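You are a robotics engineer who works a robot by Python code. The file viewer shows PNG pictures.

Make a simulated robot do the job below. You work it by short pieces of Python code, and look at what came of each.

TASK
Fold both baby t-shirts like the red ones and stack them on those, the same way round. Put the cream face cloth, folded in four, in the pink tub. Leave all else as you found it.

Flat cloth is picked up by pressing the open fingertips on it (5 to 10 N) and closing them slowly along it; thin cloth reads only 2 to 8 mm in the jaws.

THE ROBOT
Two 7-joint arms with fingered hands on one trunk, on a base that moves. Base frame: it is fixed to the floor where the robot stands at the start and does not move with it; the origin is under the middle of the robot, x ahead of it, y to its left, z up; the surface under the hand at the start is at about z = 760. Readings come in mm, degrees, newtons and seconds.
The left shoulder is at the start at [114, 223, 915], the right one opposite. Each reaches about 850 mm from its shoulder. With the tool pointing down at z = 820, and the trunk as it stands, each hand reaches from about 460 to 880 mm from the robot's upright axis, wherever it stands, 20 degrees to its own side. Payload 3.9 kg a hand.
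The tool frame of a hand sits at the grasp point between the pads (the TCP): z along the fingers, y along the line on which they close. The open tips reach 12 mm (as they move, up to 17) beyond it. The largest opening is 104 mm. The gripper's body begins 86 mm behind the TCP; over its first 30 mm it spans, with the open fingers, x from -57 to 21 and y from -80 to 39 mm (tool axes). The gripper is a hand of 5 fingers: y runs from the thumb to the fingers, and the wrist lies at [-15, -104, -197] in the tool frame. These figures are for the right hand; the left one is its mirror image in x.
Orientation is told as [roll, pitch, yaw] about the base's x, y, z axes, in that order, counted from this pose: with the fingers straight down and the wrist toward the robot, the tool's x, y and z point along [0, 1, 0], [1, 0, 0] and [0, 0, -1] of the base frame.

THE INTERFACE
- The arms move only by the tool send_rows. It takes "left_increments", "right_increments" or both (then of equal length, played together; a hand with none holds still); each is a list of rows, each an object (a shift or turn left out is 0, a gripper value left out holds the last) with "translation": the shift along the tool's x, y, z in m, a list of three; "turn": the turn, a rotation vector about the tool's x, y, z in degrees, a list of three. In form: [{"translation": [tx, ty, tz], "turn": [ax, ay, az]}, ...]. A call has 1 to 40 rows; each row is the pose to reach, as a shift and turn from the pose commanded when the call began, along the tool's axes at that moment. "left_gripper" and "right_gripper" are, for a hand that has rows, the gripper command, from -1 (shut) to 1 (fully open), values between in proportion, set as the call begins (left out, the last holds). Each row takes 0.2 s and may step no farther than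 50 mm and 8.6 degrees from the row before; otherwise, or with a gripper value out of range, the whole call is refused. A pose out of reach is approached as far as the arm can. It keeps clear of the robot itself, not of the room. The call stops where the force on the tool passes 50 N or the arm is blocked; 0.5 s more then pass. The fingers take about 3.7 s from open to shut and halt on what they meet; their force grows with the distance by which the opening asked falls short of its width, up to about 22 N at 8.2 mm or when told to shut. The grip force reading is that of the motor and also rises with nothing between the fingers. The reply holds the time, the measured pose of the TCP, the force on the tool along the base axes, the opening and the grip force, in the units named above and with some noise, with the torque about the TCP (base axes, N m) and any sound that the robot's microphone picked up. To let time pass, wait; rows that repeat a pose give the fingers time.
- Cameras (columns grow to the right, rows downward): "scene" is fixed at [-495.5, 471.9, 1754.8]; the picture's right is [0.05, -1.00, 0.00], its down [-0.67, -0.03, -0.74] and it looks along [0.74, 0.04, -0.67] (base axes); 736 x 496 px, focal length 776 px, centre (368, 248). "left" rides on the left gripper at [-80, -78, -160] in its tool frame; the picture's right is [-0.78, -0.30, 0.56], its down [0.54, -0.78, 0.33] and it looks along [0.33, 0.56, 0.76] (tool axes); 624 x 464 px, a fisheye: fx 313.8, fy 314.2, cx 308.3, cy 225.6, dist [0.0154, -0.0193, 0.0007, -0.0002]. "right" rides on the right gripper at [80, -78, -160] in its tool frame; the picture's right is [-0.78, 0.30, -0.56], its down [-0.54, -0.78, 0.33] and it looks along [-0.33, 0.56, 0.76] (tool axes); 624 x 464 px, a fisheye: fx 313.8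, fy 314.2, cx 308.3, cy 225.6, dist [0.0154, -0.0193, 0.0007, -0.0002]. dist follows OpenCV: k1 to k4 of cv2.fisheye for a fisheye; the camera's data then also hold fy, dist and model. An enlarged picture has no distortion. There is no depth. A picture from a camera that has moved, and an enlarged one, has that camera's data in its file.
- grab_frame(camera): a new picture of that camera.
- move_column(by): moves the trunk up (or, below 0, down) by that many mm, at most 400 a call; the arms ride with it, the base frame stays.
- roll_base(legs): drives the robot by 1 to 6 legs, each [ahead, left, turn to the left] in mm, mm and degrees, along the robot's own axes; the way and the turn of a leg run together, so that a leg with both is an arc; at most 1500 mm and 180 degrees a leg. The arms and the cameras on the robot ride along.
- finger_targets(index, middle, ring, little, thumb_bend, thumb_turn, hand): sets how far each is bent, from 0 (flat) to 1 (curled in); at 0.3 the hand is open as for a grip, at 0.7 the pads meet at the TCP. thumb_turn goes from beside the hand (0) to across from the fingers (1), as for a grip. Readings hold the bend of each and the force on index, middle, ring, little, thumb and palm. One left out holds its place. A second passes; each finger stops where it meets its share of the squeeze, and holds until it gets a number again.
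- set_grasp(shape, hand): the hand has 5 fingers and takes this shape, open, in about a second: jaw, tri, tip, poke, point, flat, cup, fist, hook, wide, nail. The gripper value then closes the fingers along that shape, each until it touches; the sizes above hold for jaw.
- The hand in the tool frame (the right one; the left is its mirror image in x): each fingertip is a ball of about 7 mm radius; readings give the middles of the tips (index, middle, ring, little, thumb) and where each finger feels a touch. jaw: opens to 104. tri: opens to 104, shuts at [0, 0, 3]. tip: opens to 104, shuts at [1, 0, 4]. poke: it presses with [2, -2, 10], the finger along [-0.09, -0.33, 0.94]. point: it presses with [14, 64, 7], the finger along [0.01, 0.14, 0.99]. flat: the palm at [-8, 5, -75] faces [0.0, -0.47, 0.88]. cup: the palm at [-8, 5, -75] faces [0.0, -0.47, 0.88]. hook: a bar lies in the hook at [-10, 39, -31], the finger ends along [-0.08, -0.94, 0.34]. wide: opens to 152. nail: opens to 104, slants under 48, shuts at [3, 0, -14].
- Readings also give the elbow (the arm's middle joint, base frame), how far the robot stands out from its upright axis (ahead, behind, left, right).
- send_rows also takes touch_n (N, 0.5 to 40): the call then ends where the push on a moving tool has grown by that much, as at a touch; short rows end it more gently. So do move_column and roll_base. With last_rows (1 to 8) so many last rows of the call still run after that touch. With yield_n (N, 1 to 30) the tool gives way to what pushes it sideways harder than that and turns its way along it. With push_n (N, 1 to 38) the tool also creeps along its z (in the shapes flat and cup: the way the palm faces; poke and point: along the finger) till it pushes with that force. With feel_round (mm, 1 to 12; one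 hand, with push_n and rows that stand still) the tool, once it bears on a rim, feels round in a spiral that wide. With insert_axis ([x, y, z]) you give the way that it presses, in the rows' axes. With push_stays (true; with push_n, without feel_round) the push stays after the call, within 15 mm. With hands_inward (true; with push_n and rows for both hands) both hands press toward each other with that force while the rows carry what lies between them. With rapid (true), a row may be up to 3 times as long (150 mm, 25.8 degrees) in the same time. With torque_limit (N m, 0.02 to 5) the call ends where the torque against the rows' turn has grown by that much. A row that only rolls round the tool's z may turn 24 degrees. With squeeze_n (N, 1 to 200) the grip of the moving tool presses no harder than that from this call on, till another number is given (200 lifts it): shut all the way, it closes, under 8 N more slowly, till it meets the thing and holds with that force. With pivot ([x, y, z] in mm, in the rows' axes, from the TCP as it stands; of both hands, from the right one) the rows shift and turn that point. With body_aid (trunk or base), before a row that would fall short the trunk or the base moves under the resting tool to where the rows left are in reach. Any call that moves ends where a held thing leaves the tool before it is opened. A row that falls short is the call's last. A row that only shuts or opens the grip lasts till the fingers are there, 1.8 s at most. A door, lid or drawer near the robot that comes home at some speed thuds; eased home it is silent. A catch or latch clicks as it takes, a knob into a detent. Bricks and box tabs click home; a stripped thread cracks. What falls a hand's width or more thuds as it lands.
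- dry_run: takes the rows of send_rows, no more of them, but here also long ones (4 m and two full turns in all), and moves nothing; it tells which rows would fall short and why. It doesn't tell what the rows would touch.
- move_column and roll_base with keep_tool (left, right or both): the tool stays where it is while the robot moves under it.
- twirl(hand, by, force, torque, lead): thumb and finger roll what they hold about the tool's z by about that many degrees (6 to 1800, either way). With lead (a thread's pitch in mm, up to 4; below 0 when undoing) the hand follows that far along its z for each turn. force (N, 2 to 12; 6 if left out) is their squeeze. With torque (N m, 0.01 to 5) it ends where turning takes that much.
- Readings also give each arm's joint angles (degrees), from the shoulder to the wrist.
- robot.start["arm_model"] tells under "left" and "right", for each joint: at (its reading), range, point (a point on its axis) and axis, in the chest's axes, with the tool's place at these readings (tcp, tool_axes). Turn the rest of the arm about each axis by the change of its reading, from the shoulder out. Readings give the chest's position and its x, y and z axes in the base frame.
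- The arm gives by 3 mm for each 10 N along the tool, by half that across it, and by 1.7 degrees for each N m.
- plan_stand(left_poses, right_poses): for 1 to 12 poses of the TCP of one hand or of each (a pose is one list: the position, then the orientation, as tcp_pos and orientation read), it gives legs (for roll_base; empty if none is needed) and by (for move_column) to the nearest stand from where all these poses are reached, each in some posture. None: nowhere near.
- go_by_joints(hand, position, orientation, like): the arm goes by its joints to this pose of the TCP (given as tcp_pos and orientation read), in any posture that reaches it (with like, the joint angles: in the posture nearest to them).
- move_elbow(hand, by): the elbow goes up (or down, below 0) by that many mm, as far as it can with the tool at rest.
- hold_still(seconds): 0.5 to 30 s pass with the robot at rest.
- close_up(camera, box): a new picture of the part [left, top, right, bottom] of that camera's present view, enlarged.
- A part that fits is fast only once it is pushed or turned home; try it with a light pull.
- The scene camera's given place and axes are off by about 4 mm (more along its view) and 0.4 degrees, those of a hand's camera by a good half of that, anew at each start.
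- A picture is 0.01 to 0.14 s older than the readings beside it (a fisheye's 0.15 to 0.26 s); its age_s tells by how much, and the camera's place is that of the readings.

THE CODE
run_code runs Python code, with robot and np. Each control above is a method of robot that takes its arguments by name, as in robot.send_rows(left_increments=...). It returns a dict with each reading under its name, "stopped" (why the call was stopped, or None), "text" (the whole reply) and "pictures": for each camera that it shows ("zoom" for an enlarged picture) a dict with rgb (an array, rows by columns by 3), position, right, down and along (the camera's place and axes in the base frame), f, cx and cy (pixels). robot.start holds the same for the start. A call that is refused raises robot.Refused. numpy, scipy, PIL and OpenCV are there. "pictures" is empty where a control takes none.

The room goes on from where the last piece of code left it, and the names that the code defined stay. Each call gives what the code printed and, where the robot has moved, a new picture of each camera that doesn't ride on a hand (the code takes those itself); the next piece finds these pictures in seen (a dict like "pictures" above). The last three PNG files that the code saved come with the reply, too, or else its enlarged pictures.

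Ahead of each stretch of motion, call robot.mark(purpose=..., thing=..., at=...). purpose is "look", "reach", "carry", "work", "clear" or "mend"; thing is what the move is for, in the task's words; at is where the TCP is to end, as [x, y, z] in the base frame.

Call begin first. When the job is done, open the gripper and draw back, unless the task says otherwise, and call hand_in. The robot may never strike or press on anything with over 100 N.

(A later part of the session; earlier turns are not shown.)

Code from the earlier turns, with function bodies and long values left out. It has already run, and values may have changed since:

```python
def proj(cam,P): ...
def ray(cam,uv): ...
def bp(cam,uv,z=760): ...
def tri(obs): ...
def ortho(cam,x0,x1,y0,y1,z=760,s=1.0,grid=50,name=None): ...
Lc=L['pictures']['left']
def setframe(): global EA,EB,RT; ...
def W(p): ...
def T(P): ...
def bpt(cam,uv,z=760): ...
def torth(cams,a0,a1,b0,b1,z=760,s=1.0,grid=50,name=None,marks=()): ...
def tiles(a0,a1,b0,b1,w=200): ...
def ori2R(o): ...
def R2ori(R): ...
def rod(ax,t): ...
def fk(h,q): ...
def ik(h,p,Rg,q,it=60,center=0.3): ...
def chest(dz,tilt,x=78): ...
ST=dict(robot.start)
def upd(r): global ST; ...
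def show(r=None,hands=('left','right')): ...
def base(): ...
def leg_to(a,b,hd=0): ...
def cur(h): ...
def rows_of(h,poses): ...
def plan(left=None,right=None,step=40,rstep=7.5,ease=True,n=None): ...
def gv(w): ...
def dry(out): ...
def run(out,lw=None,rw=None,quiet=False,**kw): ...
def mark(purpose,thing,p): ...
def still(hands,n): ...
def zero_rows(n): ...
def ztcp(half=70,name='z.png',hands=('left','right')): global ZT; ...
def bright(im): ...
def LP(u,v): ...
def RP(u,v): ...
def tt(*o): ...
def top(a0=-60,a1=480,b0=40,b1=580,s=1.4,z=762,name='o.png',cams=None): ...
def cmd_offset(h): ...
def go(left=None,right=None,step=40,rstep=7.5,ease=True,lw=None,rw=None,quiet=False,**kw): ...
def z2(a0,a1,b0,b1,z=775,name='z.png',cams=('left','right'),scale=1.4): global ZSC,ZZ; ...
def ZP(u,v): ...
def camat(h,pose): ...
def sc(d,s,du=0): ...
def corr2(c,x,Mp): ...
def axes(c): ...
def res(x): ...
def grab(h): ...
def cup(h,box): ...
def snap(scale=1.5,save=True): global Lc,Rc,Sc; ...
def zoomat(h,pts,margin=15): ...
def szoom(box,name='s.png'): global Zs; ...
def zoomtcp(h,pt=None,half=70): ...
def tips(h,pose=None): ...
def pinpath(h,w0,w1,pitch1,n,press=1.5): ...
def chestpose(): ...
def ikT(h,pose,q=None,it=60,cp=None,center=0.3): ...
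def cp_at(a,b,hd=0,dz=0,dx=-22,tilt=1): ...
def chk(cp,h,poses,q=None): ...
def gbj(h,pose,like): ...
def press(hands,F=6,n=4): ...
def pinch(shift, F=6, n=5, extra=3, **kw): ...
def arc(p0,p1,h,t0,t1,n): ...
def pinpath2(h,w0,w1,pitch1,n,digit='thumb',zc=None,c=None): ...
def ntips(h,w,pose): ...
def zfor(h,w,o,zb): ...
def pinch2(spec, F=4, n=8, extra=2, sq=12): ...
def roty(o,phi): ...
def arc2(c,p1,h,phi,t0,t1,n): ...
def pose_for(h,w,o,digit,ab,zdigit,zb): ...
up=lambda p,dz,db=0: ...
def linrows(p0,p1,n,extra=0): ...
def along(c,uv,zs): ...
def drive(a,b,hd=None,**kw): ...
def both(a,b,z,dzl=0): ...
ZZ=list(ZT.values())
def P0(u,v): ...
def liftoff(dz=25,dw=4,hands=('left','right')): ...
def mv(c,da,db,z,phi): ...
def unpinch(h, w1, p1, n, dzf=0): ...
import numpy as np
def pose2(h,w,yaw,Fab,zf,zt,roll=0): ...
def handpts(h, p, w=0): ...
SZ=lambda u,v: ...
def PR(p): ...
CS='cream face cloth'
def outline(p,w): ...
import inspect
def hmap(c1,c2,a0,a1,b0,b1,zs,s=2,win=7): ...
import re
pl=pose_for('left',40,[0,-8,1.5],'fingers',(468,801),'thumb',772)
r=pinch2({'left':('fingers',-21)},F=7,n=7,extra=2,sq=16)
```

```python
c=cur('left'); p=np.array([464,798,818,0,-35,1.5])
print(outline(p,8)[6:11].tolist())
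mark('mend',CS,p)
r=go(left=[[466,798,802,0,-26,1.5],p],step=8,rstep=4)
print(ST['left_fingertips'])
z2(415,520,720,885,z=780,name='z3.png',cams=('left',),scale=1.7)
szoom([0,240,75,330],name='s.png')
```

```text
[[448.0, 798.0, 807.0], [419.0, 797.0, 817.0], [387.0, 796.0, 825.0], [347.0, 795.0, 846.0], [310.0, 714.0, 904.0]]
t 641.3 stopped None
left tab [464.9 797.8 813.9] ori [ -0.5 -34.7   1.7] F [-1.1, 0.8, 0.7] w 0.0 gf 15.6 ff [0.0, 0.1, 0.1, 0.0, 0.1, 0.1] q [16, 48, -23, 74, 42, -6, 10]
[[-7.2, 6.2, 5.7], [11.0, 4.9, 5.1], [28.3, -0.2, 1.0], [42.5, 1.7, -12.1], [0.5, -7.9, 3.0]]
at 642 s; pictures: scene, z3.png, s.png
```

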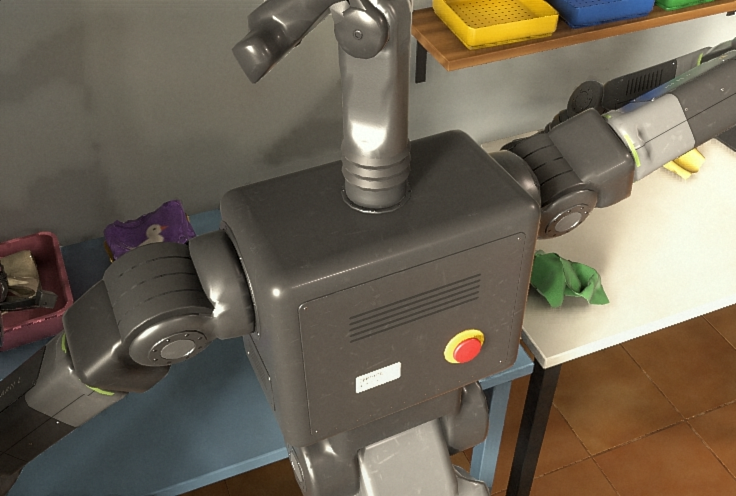

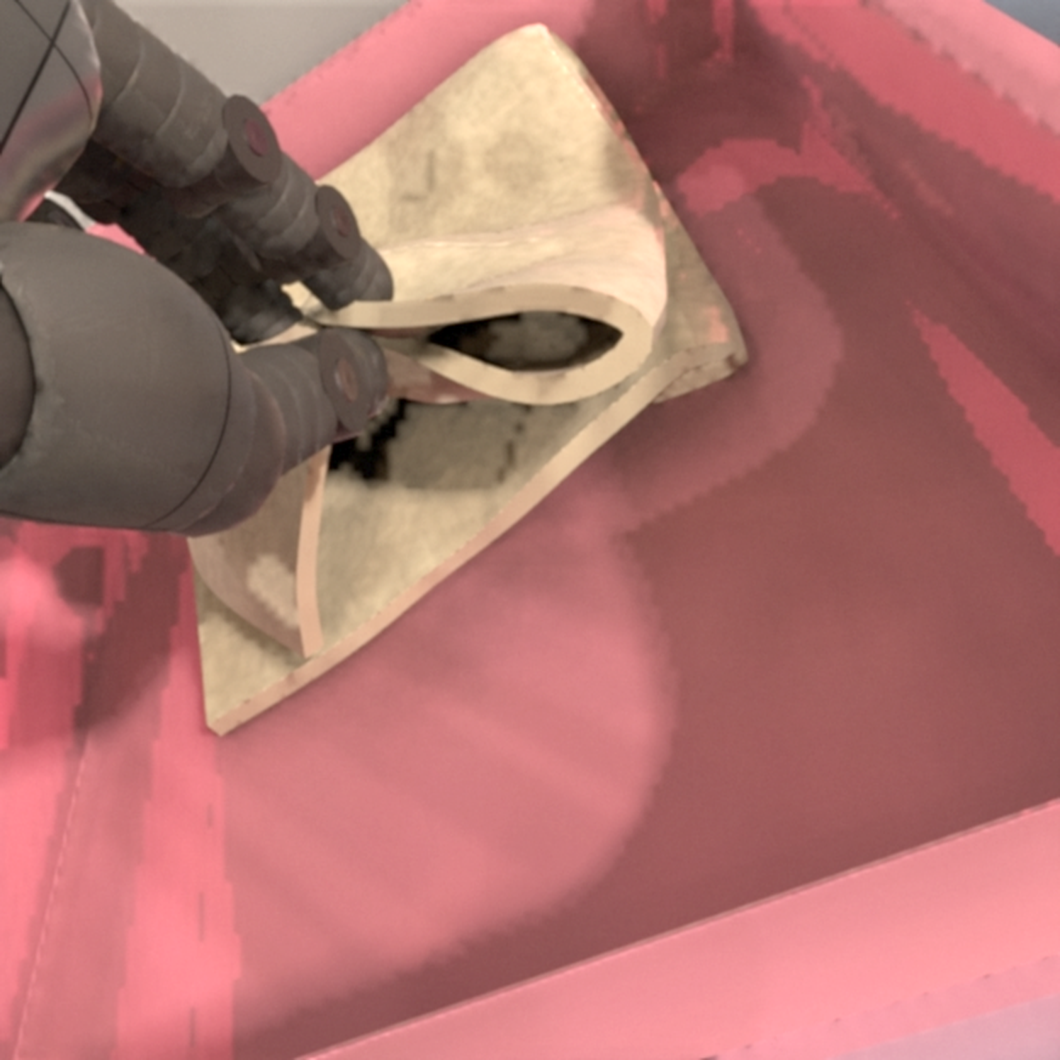

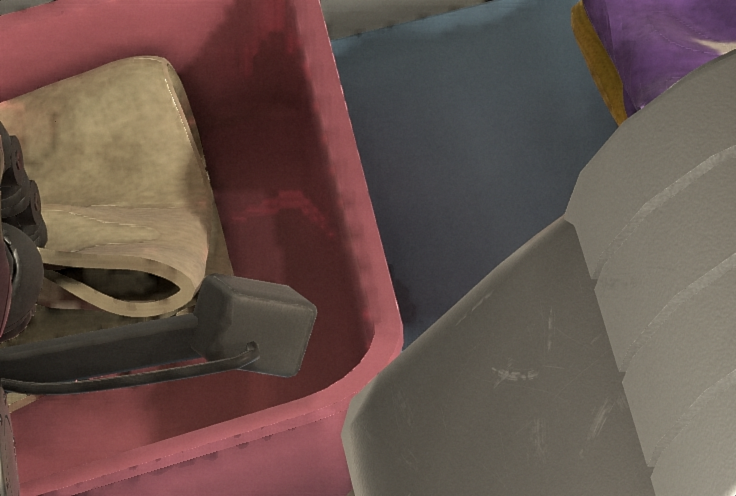

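```python
c=cur('left')
p1=np.array([462,799,801,0,-29,1.5]); p2=np.array([464,799,801,0,-20,1.5])
print(outline(p1,10)[6:11].tolist(),outline(p2,50)[6:11].tolist(),np.round(ntips('left',50,p2)).tolist())
r=run({'left':linrows(c,p1,4)},quiet=True)
r=run({'left':linrows(cur('left'),p2,8)},lw=50)
z2(415,520,720,885,z=780,name='z3.png',cams=('left',),scale=1.7)
szoom([0,240,75,330],name='s.png')
```

```text
[[445.0, 799.0, 791.0], [416.0, 798.0, 804.0], [386.0, 797.0, 816.0], [348.0, 796.0, 841.0], [318.0, 715.0, 903.0]] [[426.0, 798.0, 787.0], [405.0, 797.0, 806.0], [385.0, 797.0, 826.0], [358.0, 796.0, 858.0], [338.0, 716.0, 925.0]] [[496.0, 794.0, 808.0], [495.0, 811.0, 808.0], [494.0, 827.0, 812.0], [491.0, 843.0, 824.0], [434.0, 798.0, 787.0]]
t 644.8 stopped None
left tab [463.6 799.1 801.1] ori [ -0.1 -20.1   1.5] F [-1.0, 0.3, 0.8] w 36.7 gf 2.7 ff [0.0, 0.0, 0.0, 0.0, 0.1, 0.0] q [26, 52, -32, 72, 50, -22, 9]
at 645 s; pictures: scene, z3.png, s.png
```

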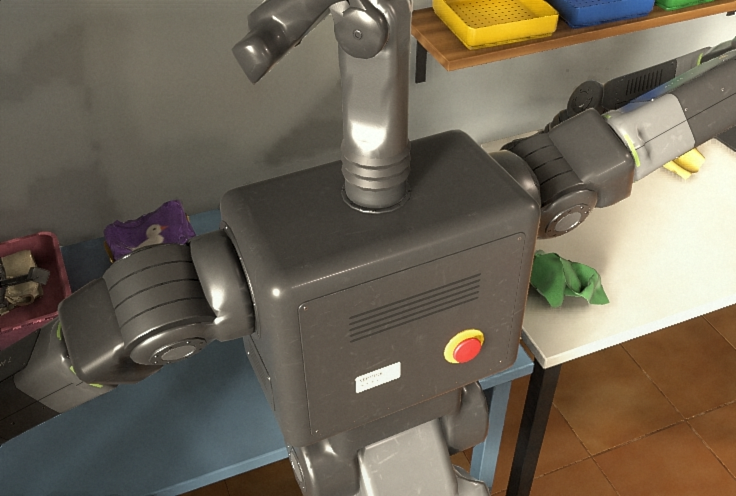

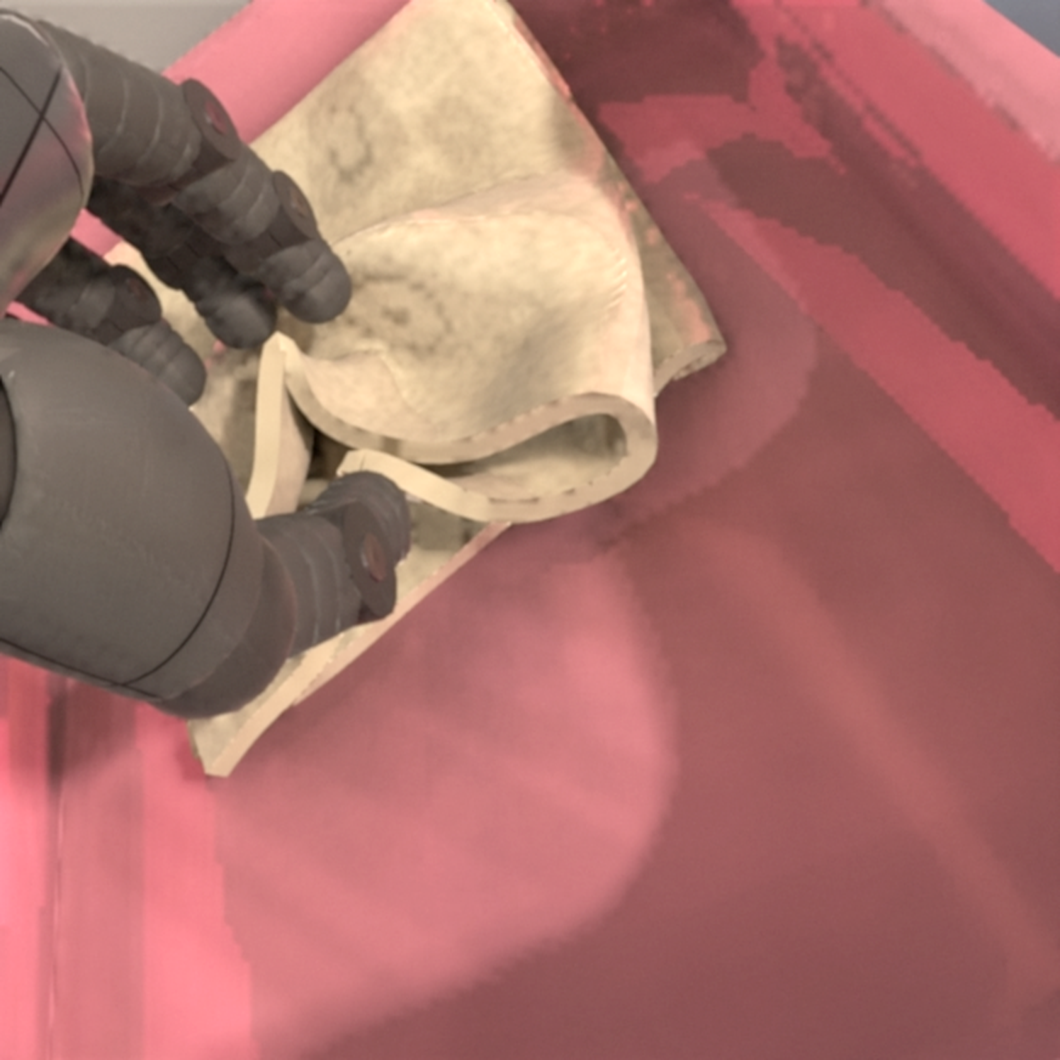

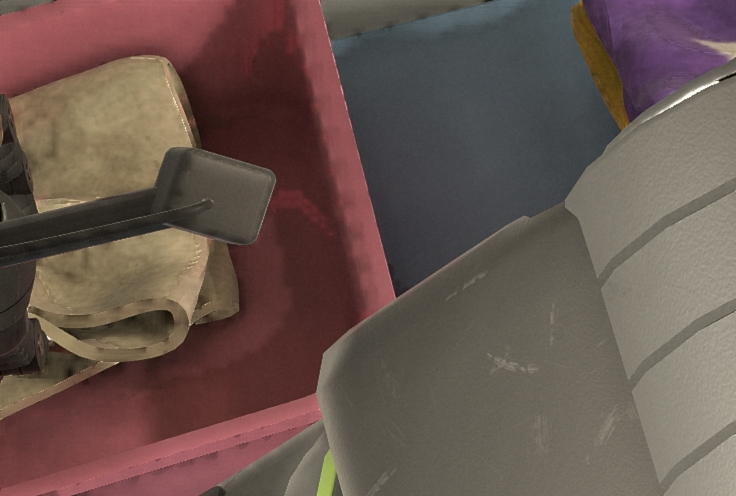

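```python
c=cur('left')
p1=np.array([457,799,802,0,-16,1.5]); p2=np.array([458,815,865,0,-4,1.5])
print(outline(p1,72)[6:11].tolist(),np.round(ntips('left',72,p1)).tolist())
mark('mend',CS,p2)
r=run({'left':linrows(c,p1,4)},lw=72,quiet=True)
r=go(left=[[455,801,825,0,-13,1.5],p2],step=20)
z2(415,560,720,885,z=780,name='z3.png',cams=('left',),scale=1.7)
szoom([0,240,75,330],name='s.png')
```

```text
[[408.0, 798.0, 788.0], [391.0, 797.0, 809.0], [377.0, 797.0, 831.0], [355.0, 796.0, 866.0], [340.0, 716.0, 934.0]] [[500.0, 794.0, 810.0], [499.0, 811.0, 810.0], [499.0, 828.0, 814.0], [496.0, 843.0, 826.0], [416.0, 798.0, 787.0]]
t 647.9 stopped None
left tab [457.9 815.3 864.4] ori [-0.2 -3.6  1.6] F [-0.5, -0.1, 0.8] w 70.9 gf 0.1 ff [0.1, 0.0, 0.0, 0.0, 0.0, 0.0] q [41, 54, -36, 72, 60, -50, 3]
at 648 s; pictures: scene, z3.png, s.png
```

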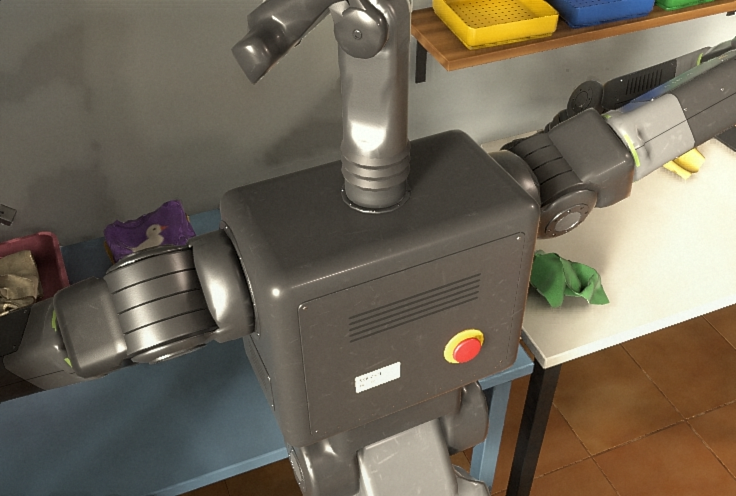

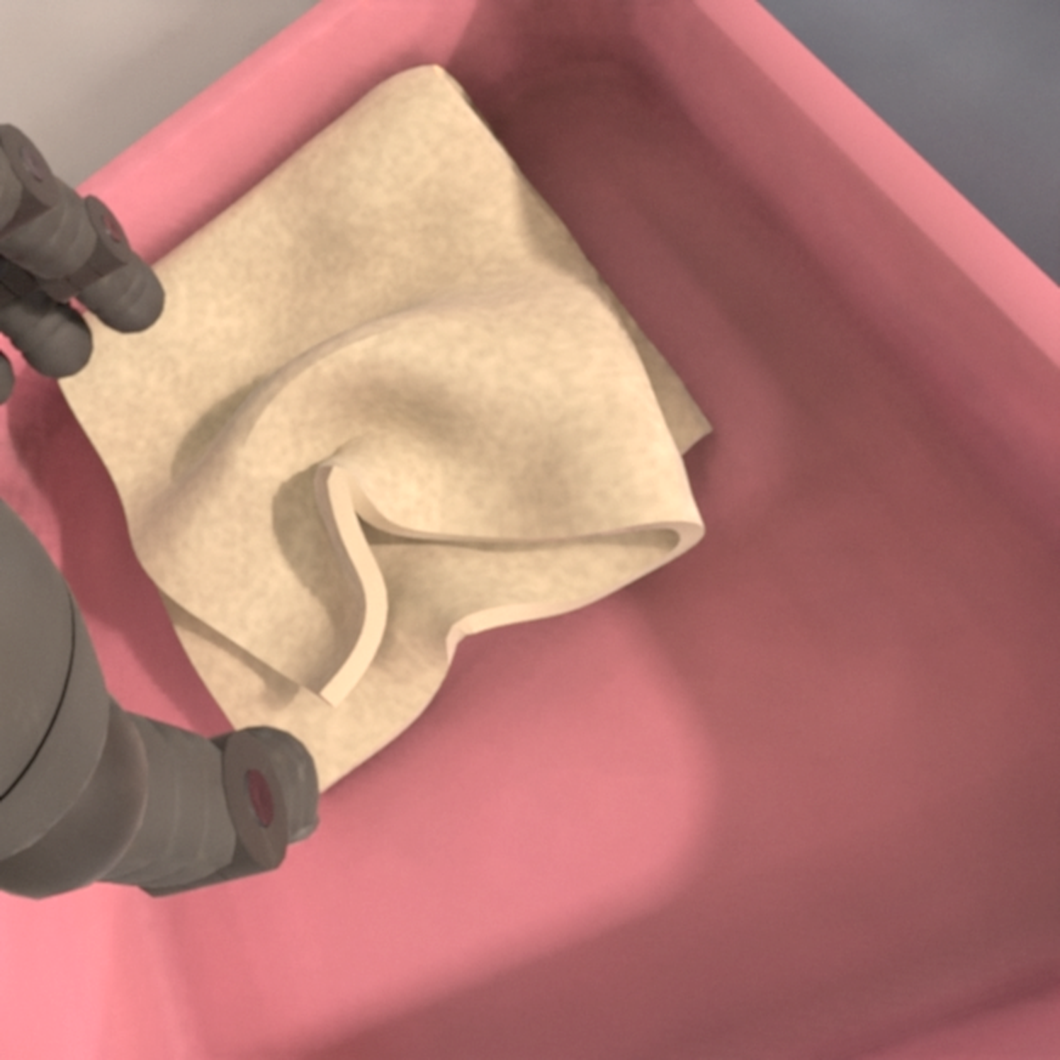

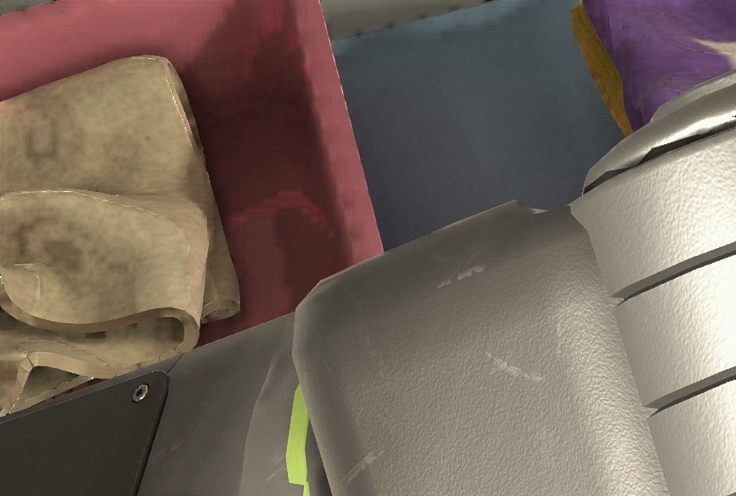

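```python
print('peak1',end=' '); tt(ZP(335,464),SZ(3,275))
print('peak2',end=' '); tt(ZP(458,630),SZ(26,360))
print('spine',end=' '); tt(ZP(703,532),SZ(199,325))
print('botR',end=' '); tt(ZP(711,431),SZ(239,311))
print('farR',end=' '); tt(ZP(436,66),SZ(165,58))
for nm_,uv,zz in (('corner1',(330,700),(778,788,798)),('ridge',(400,310),(795,805)),('ridgeL',(250,410),(790,800)),('left edge',(160,590),(775,785)),('farL',(60,380),(780,790,800)),('2nd edge',(330,790),(770,775))):
    print(nm_,[np.round(bpt(*ZP(*uv),z=z),1).tolist() for z in zz])
snap(save=False); top(390,600,700,900,s=4,z=785,cams=(Lc,))
ZC=ZZ[0]
```

```text
peak1 [485. 803. 790.] [3.1 3.1]
peak2 [442. 796. 789.] [0.3 0.3]
spine [441. 745. 786.] [1. 1.]
botR [464. 736. 767.] [0.3 0.3]
farR [558. 743. 801.] [0.5 0.5]
corner1 [[443.0, 831.2, 778.0], [440.2, 827.1, 788.0], [437.4, 823.0, 798.0]]
ridge [[508.9, 777.3, 795.0], [503.0, 775.3, 805.0]]
ridgeL [[508.6, 821.4, 790.0], [502.8, 817.5, 800.0]]
left edge [[485.1, 866.5, 775.0], [480.6, 861.0, 785.0]]
farL [[554.1, 877.4, 780.0], [546.6, 871.3, 790.0], [539.2, 865.3, 800.0]]
2nd edge [[428.0, 841.4, 770.0], [427.0, 839.3, 775.0]]
at 648 s; pictures: o.png
```

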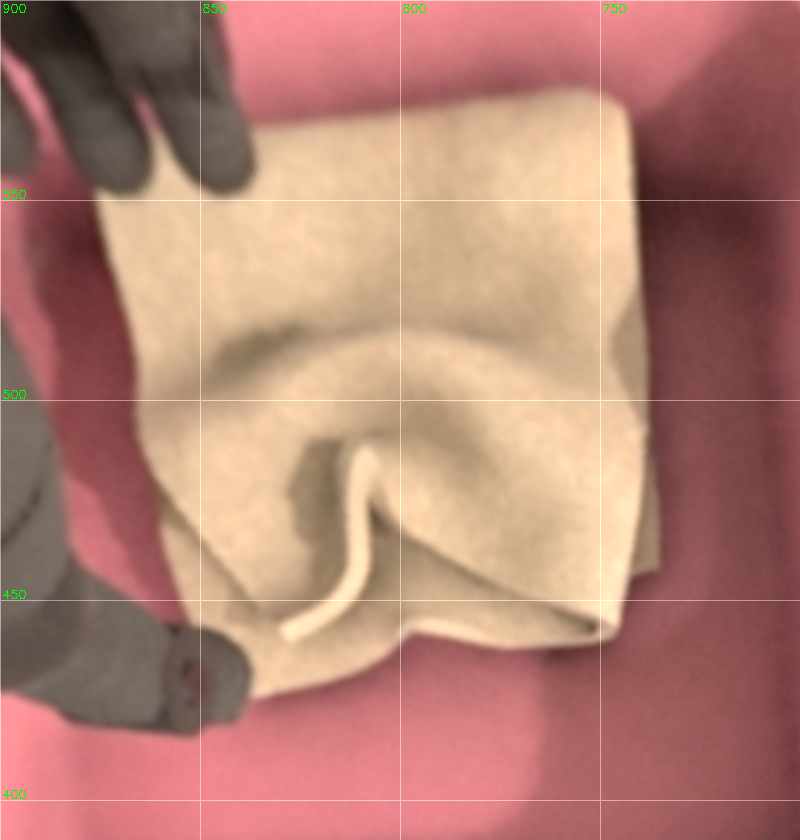

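```python
def hull(p,w):
    o=w/2
    loc=np.array([[50,9+o,-12],[52,28+o*0.9,-32],[57,41+o*0.8,-52],[57,45+o*0.4,-86],[-21,41+o*0.8,-50],[0,-35-o*0.75,-25],[0,-58-o*0.3,-50],[20,-58-o*0.3,-55],[0,-80,-90]],float)
    return np.round(np.array(p[:3])+loc@np.array(ori2R(p[3:])).T)
for yaw in (-50,-62,-72):
    ps=pose_for('left',64,[0,-1,yaw],'thumb',(465,838),'thumb',779)
    pe=pinpath2('left',64,94,-2,6,digit='fingers',c=ps)
    P=plan([[470,808,858,0,-2,yaw*0.6],up(ps,45),ps],None,25,7); P['left']=np.vstack([P['left'],pe])
    print(yaw,np.round(ps,1),dry(P).split('\n')[0])
    print('  tips',np.round(ntips('left',64,ps)).tolist(),'end thumb',np.round(ntips('left',94,pe[-1])[4]))
    print('  hull',hull(ps,64).tolist()); print('  end',hull(pe[-1],94)[5:].tolist())
```

```text
-50 [490.4 807.8 789.7   0.   -1.  -50. ] left hand would fall short: row 10, 11, 12, 13, 14, 15, 16, 17, 18, 19, 20 (row 10: the arm is stretched; short by 9.0 mm and 5.0 degrees; the last pose is in reach with the trunk moved by -200.0 mm; with body_aid the robot looks for a place from which the rows are in reach)
  tips [[511.0, 774.0, 786.0], [524.0, 785.0, 786.0], [537.0, 795.0, 790.0], [550.0, 804.0, 802.0], [465.0, 838.0, 786.0]] end thumb [446. 861. 784.]
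  hull [[555.0, 809.0, 802.0], [566.0, 798.0, 823.0], [576.0, 794.0, 843.0], [570.0, 801.0, 877.0], [517.0, 744.0, 841.0], [452.0, 853.0, 814.0], [446.0, 860.0, 839.0], [462.0, 873.0, 844.0], [438.0, 870.0, 878.0]]
  end [[435.0, 874.0, 811.0], [433.0, 876.0, 836.0], [448.0, 889.0, 841.0], [427.0, 883.0, 876.0]]
-62 [483.5 803.2 789.7   0.   -1.  -62. ] left hand would fall short: row 10, 11, 12, 13, 14, 15, 16, 17, 18, 19, 20, 21 (row 10: the arm is stretched; short by 6.0 mm and 5.0 degrees; the last pose is in reach with the trunk moved by -250.0 mm; with body_aid the robot looks for a place from which the rows are in reach)
  tips [[497.0, 766.0, 786.0], [512.0, 774.0, 786.0], [527.0, 781.0, 790.0], [541.0, 787.0, 802.0], [465.0, 838.0, 786.0]] end thumb [451. 864. 784.]
  hull [[547.0, 791.0, 802.0], [556.0, 778.0, 823.0], [565.0, 772.0, 843.0], [560.0, 780.0, 877.0], [496.0, 735.0, 841.0], [456.0, 856.0, 814.0], [451.0, 864.0, 839.0], [469.0, 873.0, 844.0], [445.0, 875.0, 878.0]]
  end [[443.0, 879.0, 811.0], [442.0, 882.0, 836.0], [459.0, 891.0, 841.0], [437.0, 890.0, 876.0]]
-72 [477.2 800.5 789.7   0.   -1.  -72. ] left hand would fall short: row 11, 12, 13, 14, 15, 16, 17, 18, 19, 20, 21, 22, 23, 24 (row 11: joint 4 at its end (1 is at the shoulder); short by 3.0 mm and 3.0 degrees; the last pose is in reach with the trunk moved by -250.0 mm; with body_aid the robot looks for a place from which the rows are in reach)
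  tips [[484.0, 761.0, 786.0], [500.0, 767.0, 786.0], [516.0, 771.0, 790.0], [531.0, 775.0, 802.0], [465.0, 838.0, 786.0]] end thumb [456. 866. 784.]
  hull [[537.0, 777.0, 802.0], [544.0, 763.0, 823.0], [552.0, 756.0, 843.0], [549.0, 765.0, 877.0], [478.0, 731.0, 841.0], [459.0, 857.0, 814.0], [456.0, 866.0, 839.0], [475.0, 872.0, 844.0], [452.0, 878.0, 878.0]]
  end [[451.0, 882.0, 811.0], [450.0, 885.0, 836.0], [469.0, 891.0, 841.0], [447.0, 894.0, 876.0]]
at 648 s; pictures: scene
```

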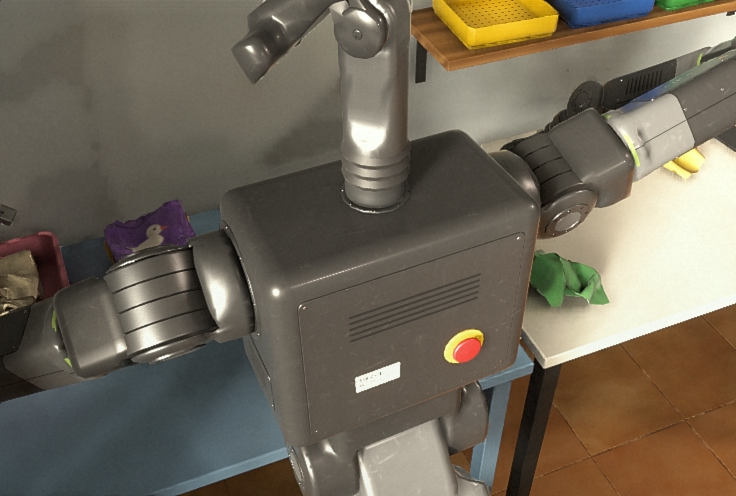

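```python
def spread(h,c,w0,w1,o1,n,digit):
    sx=1; loc=(lambda w: np.array([0,-7.5-w/2,3])) if digit=='thumb' else (lambda w: np.array([2.5,7+w/2,4]))
    c=np.array(c,float); F=c[:3]+ori2R(c[3:])@loc(w0); out=[]
    for t in np.arange(1,n+1)/n:
        o=c[3:]+(np.array(o1)-c[3:])*t
        out.append(np.r_[F-ori2R(o)@loc(w0+(w1-w0)*t),o])
    return np.array(out)
for yaw in (45,60,75,90):
    o=[0,0,yaw]; t=ntips('left',54,[0,0,0]+o)
    ps=np.array([472-t[0,0],834-t[0,1],779+7-t[0,2]]+o)
    pe=spread('left',ps,54,74,[0,0,yaw+12],6,'thumb')
    P=plan([[460,806,858,0,-2,yaw*0.6],up(ps,45),ps],None,25,7); P['left']=np.vstack([P['left'],pe])
    print(yaw,np.round(ps,1),dry(P).split('\n')[0])
    print('  tips',np.round(ntips('left',54,ps)).tolist(),'end',np.round(ntips('left',74,pe[-1])[:4]).tolist())
    print('  hull',hull(ps,54).tolist()); print('  end',hull(pe[-1],74).tolist(),'cam',outline(pe[-1],74)[-1])
for yaw in (-10,-20,-30):
    ps=np.array([460,840,790,0,-1,yaw]); print(yaw,dry(plan([up(ps,40),ps])).split('\n')[0][:150])
```

```text
45 [443.7 814.2 790.    0.    0.   45. ] every row is in reach
  tips [[472.0, 834.0, 786.0], [460.0, 846.0, 786.0], [449.0, 858.0, 790.0], [439.0, 870.0, 802.0], [419.0, 790.0, 787.0]] end [[473.0, 861.0, 786.0], [458.0, 870.0, 786.0], [445.0, 880.0, 790.0], [433.0, 889.0, 802.0]]
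  hull [[434.0, 875.0, 802.0], [444.0, 888.0, 822.0], [448.0, 899.0, 842.0], [443.0, 894.0, 876.0], [503.0, 844.0, 840.0], [405.0, 775.0, 815.0], [397.0, 767.0, 840.0], [383.0, 782.0, 845.0], [387.0, 758.0, 880.0]]
  end [[427.0, 893.0, 802.0], [433.0, 907.0, 822.0], [434.0, 917.0, 842.0], [428.0, 908.0, 876.0], [500.0, 875.0, 840.0], [409.0, 775.0, 815.0], [406.0, 769.0, 840.0], [389.0, 780.0, 845.0], [400.0, 760.0, 880.0]] cam [468. 718. 950.]
60 [449.8 807.6 790.    0.    0.   60. ] every row is in reach
  tips [[472.0, 834.0, 786.0], [457.0, 842.0, 786.0], [443.0, 852.0, 790.0], [431.0, 860.0, 802.0], [433.0, 778.0, 787.0]] end [[466.0, 860.0, 786.0], [449.0, 865.0, 786.0], [434.0, 871.0, 790.0], [420.0, 877.0, 802.0]]
  hull [[425.0, 864.0, 802.0], [431.0, 879.0, 822.0], [432.0, 890.0, 842.0], [428.0, 884.0, 876.0], [499.0, 851.0, 840.0], [422.0, 760.0, 815.0], [417.0, 750.0, 840.0], [399.0, 760.0, 845.0], [410.0, 738.0, 880.0]]
  end [[413.0, 879.0, 802.0], [416.0, 894.0, 822.0], [414.0, 905.0, 842.0], [411.0, 894.0, 876.0], [488.0, 881.0, 840.0], [427.0, 760.0, 815.0], [425.0, 754.0, 840.0], [406.0, 760.0, 845.0], [422.0, 744.0, 880.0]] cam [498. 721. 950.]
75 [457.4 802.7 790.    0.    0.   75. ] every row is in reach
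  tips [[472.0, 834.0, 786.0], [456.0, 838.0, 786.0], [440.0, 844.0, 790.0], [425.0, 849.0, 802.0], [448.0, 769.0, 787.0]] end [[459.0, 857.0, 786.0], [442.0, 858.0, 786.0], [426.0, 860.0, 790.0], [410.0, 862.0, 802.0]]
  hull [[418.0, 850.0, 802.0], [421.0, 867.0, 822.0], [419.0, 878.0, 842.0], [417.0, 871.0, 876.0], [494.0, 858.0, 840.0], [443.0, 749.0, 815.0], [440.0, 739.0, 840.0], [421.0, 744.0, 845.0], [437.0, 725.0, 880.0]]
  end [[403.0, 862.0, 802.0], [402.0, 878.0, 822.0], [398.0, 887.0, 842.0], [397.0, 877.0, 876.0], [475.0, 883.0, 840.0], [448.0, 751.0, 815.0], [447.0, 745.0, 840.0], [427.0, 746.0, 845.0], [447.0, 734.0, 880.0]] cam [527. 732. 950.]
90 [466. 800. 790.   0.   0.  90.] every row is in reach
  tips [[472.0, 834.0, 786.0], [455.0, 834.0, 786.0], [438.0, 835.0, 790.0], [423.0, 836.0, 802.0], [466.0, 766.0, 787.0]] end [[453.0, 853.0, 786.0], [437.0, 850.0, 786.0], [420.0, 847.0, 790.0], [405.0, 845.0, 802.0]]
  hull [[416.0, 836.0, 802.0], [414.0, 852.0, 822.0], [409.0, 863.0, 842.0], [409.0, 856.0, 876.0], [487.0, 863.0, 840.0], [466.0, 745.0, 815.0], [466.0, 734.0, 840.0], [446.0, 734.0, 845.0], [466.0, 720.0, 880.0]]
  end [[398.0, 844.0, 802.0], [393.0, 858.0, 822.0], [386.0, 866.0, 842.0], [389.0, 856.0, 876.0], [463.0, 882.0, 840.0], [470.0, 748.0, 815.0], [471.0, 741.0, 840.0], [452.0, 737.0, 845.0], [473.0, 731.0, 880.0]] cam [551. 749. 950.]
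-10 every row is in reach
-20 every row is in reach
-30 every row is in reach
at 648 s; pictures: scene
```

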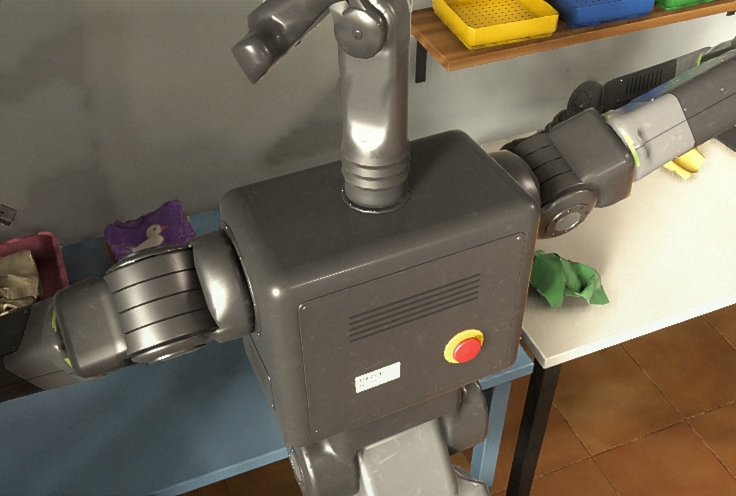

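```python
ps=np.array([470,801,790,0,-1,88.])
mark('mend',CS,ps)
r=go(left=[[462,807,862,0,-2,50],[468,802,845,0,-1,80],up(ps,24)],step=25,rstep=8,lw=54)
print(np.round(T(ST['left_elbow'])))
z2(420,550,725,880,z=785,name='z3.png',cams=('left',),scale=1.6)
snap(save=False); top(390,600,700,900,s=4,z=785,cams=(Lc,))
```

```text
t 651.7 stopped None
left tab [469.5 801.2 814.5] ori [-0.2 -1.2 88.1] F [-0.5, 0.0, 0.8] w 53.6 gf 0.1 ff [0.1, 0.1, 0.1, 0.0, 0.0, 0.0] q [52, 26, -35, 48, 4, -89, 92]
[ 147.  694. 1031.]
at 652 s; pictures: scene, z3.png, o.png
```

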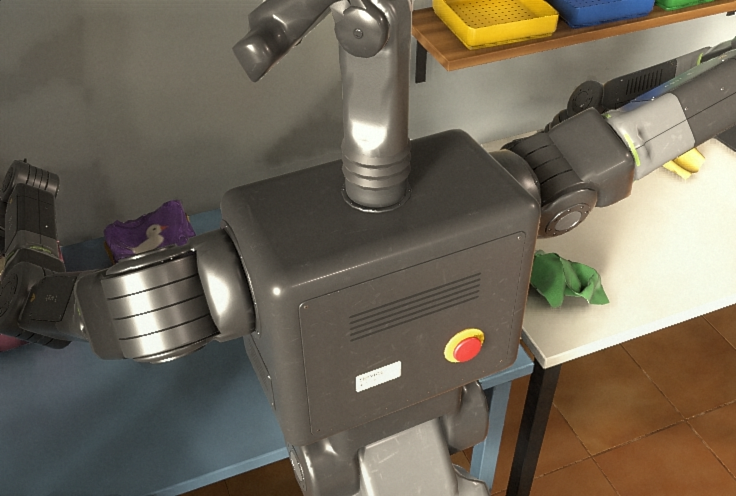

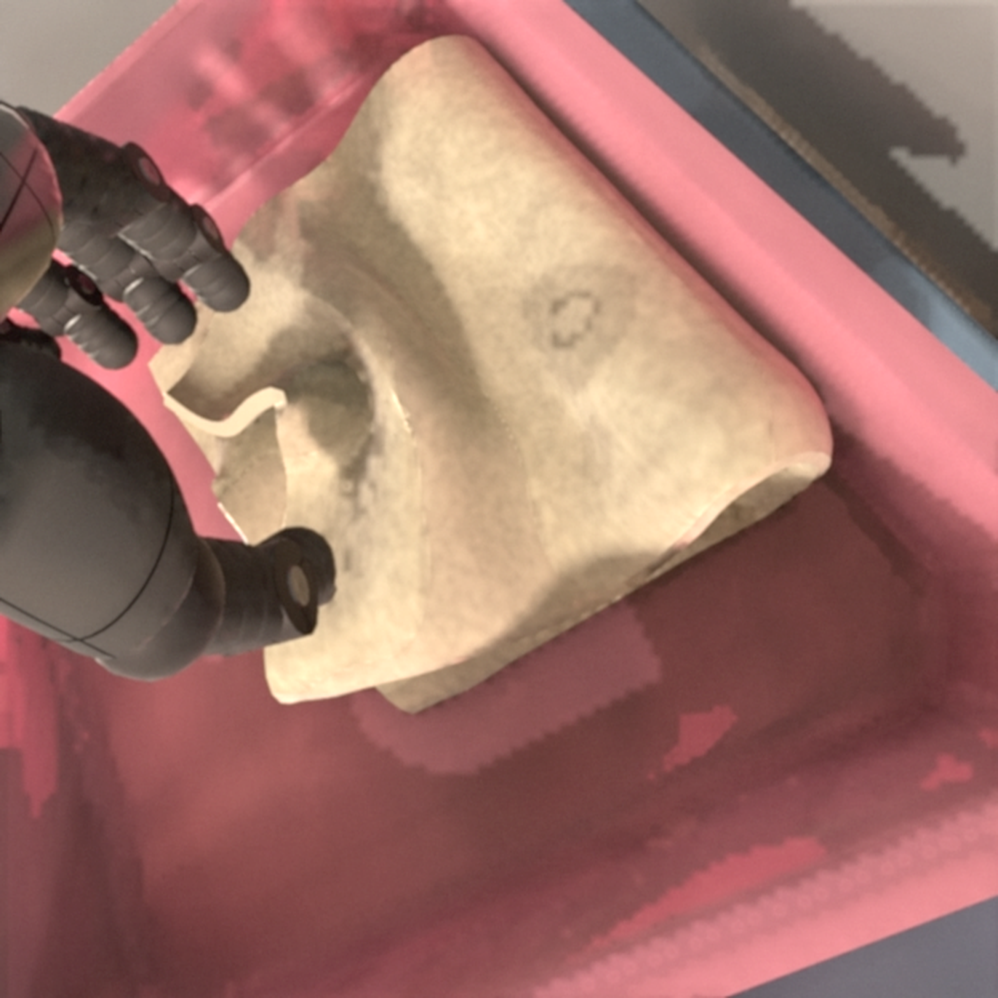

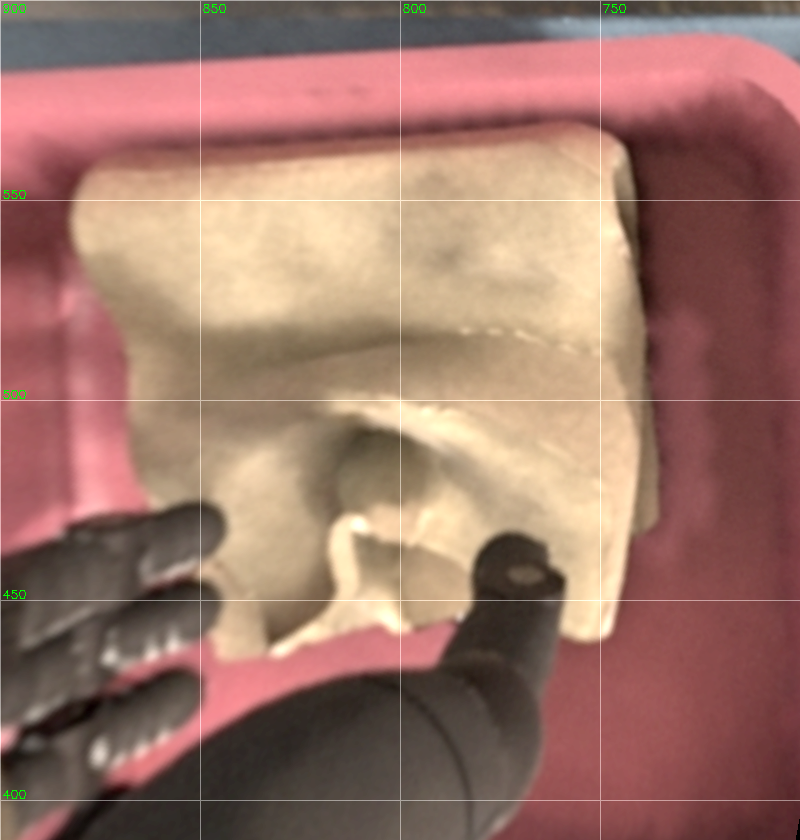

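```python
r=go(left=[np.array([470,800,789,0,-1,88.])],step=6,quiet=True,touch_n=5)
r=press(['left'],F=5,n=3); show(r,('left',))
print(np.round(ntips('left',54,cur('left')),1))
z2(420,550,725,880,z=785,name='z1.png',cams=('left',),scale=1.2)
pe=spread('left',cur('left'),54,80,[0,-0.5,95],5,'thumb')
print(np.round(ntips('left',80,pe[-1])).tolist(), hull(pe[-1],80).tolist())
r=robot.send_rows(left_increments=rows_of('left',np.vstack([pe,pe[-1:]])),left_gripper=gv(80),push_n=5); show(r,('left',))
z2(420,550,725,880,z=785,name='z3.png',cams=('left',),scale=1.4)
```

```text
t 654.1 stopped None
left tab [469.6 799.4 788.7] ori [-0.1 -0.8 88.1] F [-0.1, 0.6, 3.5] w 53.6 gf 0.0 ff [0.1, 0.1, 0.1, 0.0, 0.1, 0.0] q [52, 24, -36, 43, 4, -85, 92]
[[476.7 833.2 785.2]
 [459.7 833.8 785.2]
 [443.3 835.3 788.8]
 [427.8 836.6 801.1]
 [468.4 764.9 785.2]]
[[466.0, 860.0, 785.0], [449.0, 858.0, 785.0], [433.0, 858.0, 789.0], [417.0, 857.0, 801.0], [468.0, 765.0, 785.0]] [[410.0, 857.0, 801.0], [407.0, 871.0, 821.0], [401.0, 880.0, 841.0], [402.0, 867.0, 875.0], [479.0, 886.0, 839.0], [470.0, 747.0, 813.0], [470.0, 742.0, 838.0], [451.0, 740.0, 843.0], [471.0, 732.0, 878.0]]
t 655.9 stopped None
left tab [464.8 812.3 786.3] ori [-0.1 -0.6 94.9] F [-0.5, -0.1, 3.3] w 49.0 gf 2.0 ff [0.0, 0.0, 0.0, 0.0, 0.0, 0.1] q [55, 23, -34, 36, 3, -85, 96]
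at 656 s; pictures: scene, z1.png, z3.png
```

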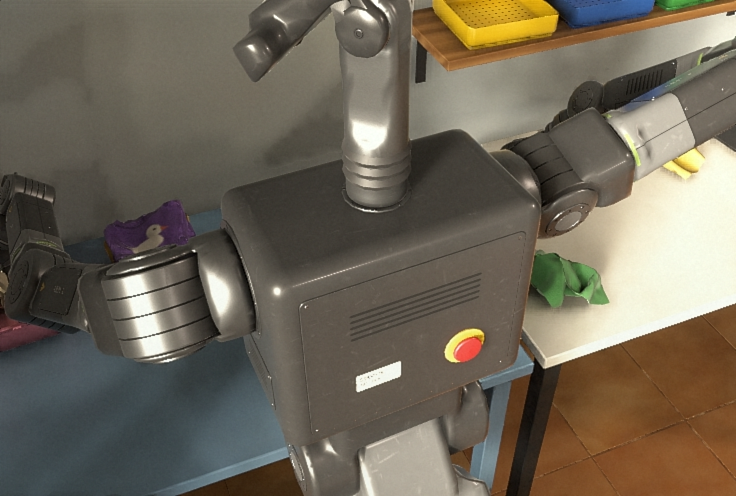

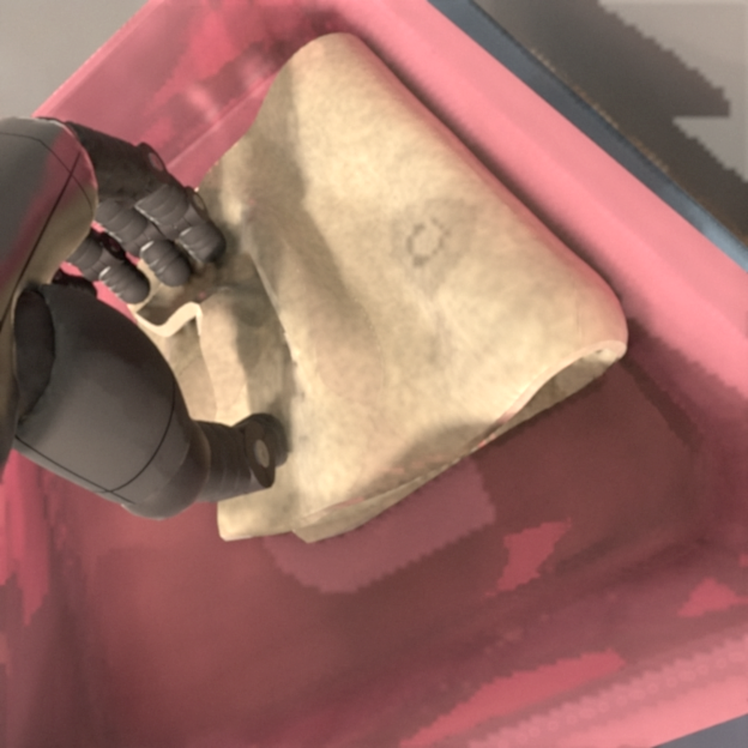

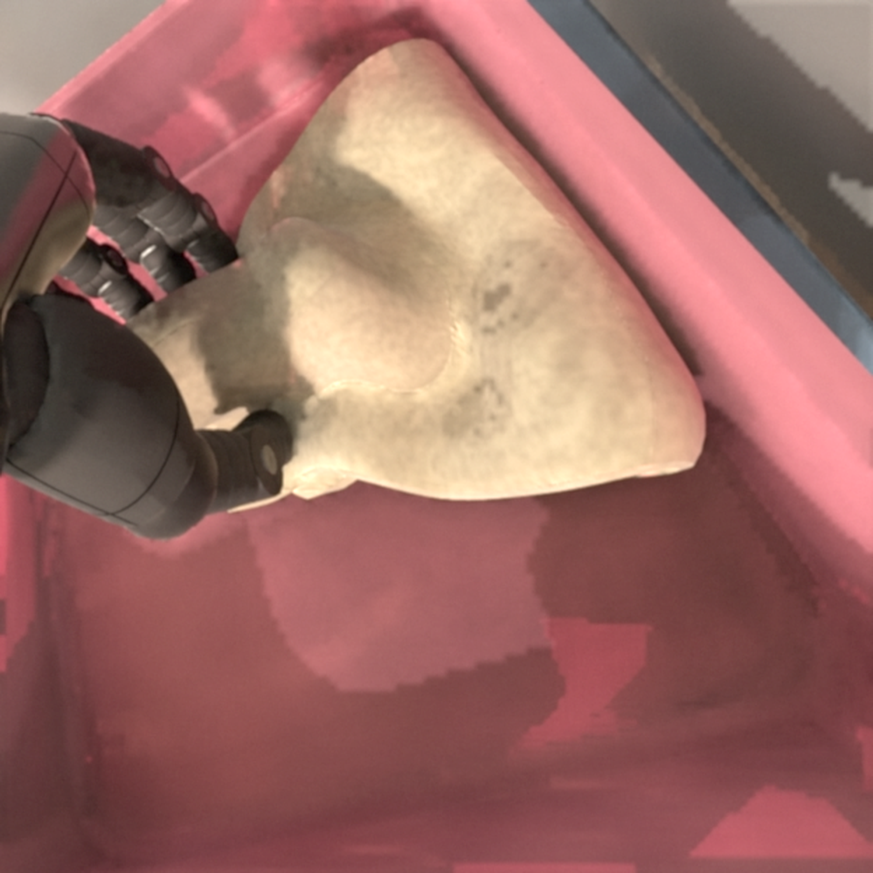

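```python
print(ST['left_fingertips'], ST['left_bend'])
c=cur('left'); print(np.round(c[:3]+np.array(ST['left_fingertips'])@ori2R(c[3:]).T,1).tolist())
snap(save=False); top(390,600,700,900,s=4,z=780,cams=(Lc,))
ztcp(75,hands=('left',))
print(r['text'][:900])
```

```text
[[-5.7, 31.6, 4.2], [11.2, 33.2, 3.2], [28.0, 30.2, 0.8], [42.3, 30.9, -12.3], [-1.4, -27.8, 2.2]] [0.51, 0.5, 0.53, 0.53, 0.54, 1.0]
[[467.8, 844.3, 782.4], [450.9, 844.5, 783.4], [434.4, 840.0, 785.8], [420.1, 839.4, 798.8], [468.6, 784.8, 783.8]]
time: 655.9
left_tcp_pos: [422.5, 1176.1, 786.3]
left_orientation: [-0.1, -0.6, 119.5]
left_ft_force: [-0.5, -0.1, 3.3]
left_wrist_torque: [-0.07, -0.08, -0.03]
left_grip_width: 49.0
left_gripper_force: 2.0
left_shape: jaw
left_bend: [0.51, 0.5, 0.53, 0.53, 0.54, 1.0]
left_finger forces: [0.0, 0.0, 0.0, 0.0, 0.0, 0.1]
left_fingertips: [[-5.7, 31.6, 4.2], [11.2, 33.2, 3.2], [28.0, 30.2, 0.8], [42.3, 30.9, -12.3], [-1.4, -27.8, 2.2]]
left_joint angles: [54.7, 22.7, -34.5, 35.9, 2.8, -85.0, 96.0]
left_elbow: [203.0, 926.0, 1037.0]
right_tcp_pos: [563.1, 281.3, 920.4]
right_orientation: [0.0, 0.1, 74.7]
right_ft_force: [-0.3, 0.1, 0.1]
right_wrist_torque: [-0.02, -0.04, -0.03]
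right_grip_width: 35.3
right_gripper_force: 0.1
right_shape: jaw
right_bend: [0.56, 0.56, 0.56, 0.57, 0.57, 1.0]
right_finger forces: [0.0, 0.0, 0.1, 0.1, 0.0, 0.0]
right_fingertips: [[5.0, 24.9, 4.5], [-11.6, 24.8, 3.
at 656 s; pictures: o.png, z.png
```

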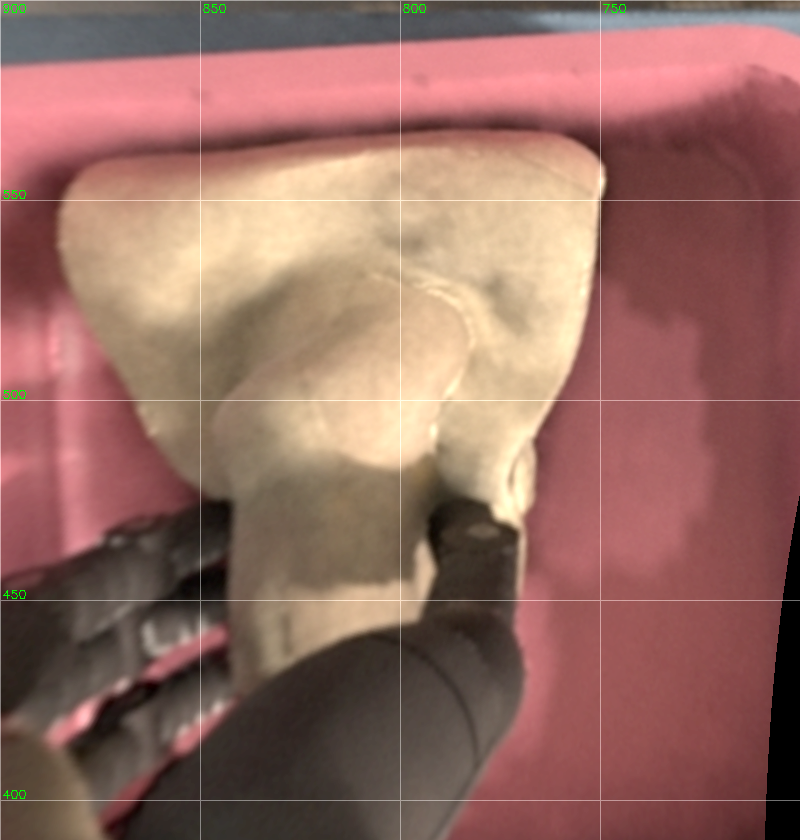

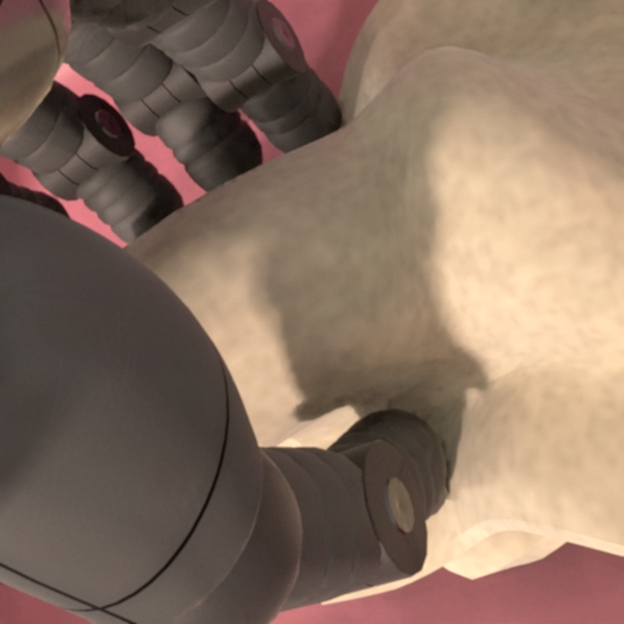

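```python
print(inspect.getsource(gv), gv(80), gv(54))
q=robot.grab_frame(camera='left'); print(q['text'][:600])
print(r['text'][900:])
t=dry({'left':np.array([cur('left')])}); print(t)
m=re.search(r'\[\[.*\]\]',t); print(np.round(T(np.array(eval(m.group(0))))).tolist())
```

```text
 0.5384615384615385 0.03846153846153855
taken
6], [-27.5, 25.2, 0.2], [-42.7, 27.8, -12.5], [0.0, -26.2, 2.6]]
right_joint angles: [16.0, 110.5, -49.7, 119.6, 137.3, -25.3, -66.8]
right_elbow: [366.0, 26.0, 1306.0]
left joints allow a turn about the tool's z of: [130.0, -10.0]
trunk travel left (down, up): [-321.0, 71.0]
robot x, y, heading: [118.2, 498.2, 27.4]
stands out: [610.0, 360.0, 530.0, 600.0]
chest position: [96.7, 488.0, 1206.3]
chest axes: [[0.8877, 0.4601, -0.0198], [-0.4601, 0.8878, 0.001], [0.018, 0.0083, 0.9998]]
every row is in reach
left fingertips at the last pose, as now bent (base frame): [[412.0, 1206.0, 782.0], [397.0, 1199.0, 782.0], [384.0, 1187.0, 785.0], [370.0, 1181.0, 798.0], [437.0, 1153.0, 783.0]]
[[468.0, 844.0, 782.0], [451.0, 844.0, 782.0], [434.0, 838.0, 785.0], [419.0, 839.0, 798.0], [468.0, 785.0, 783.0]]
at 656 s; pictures: scene
```

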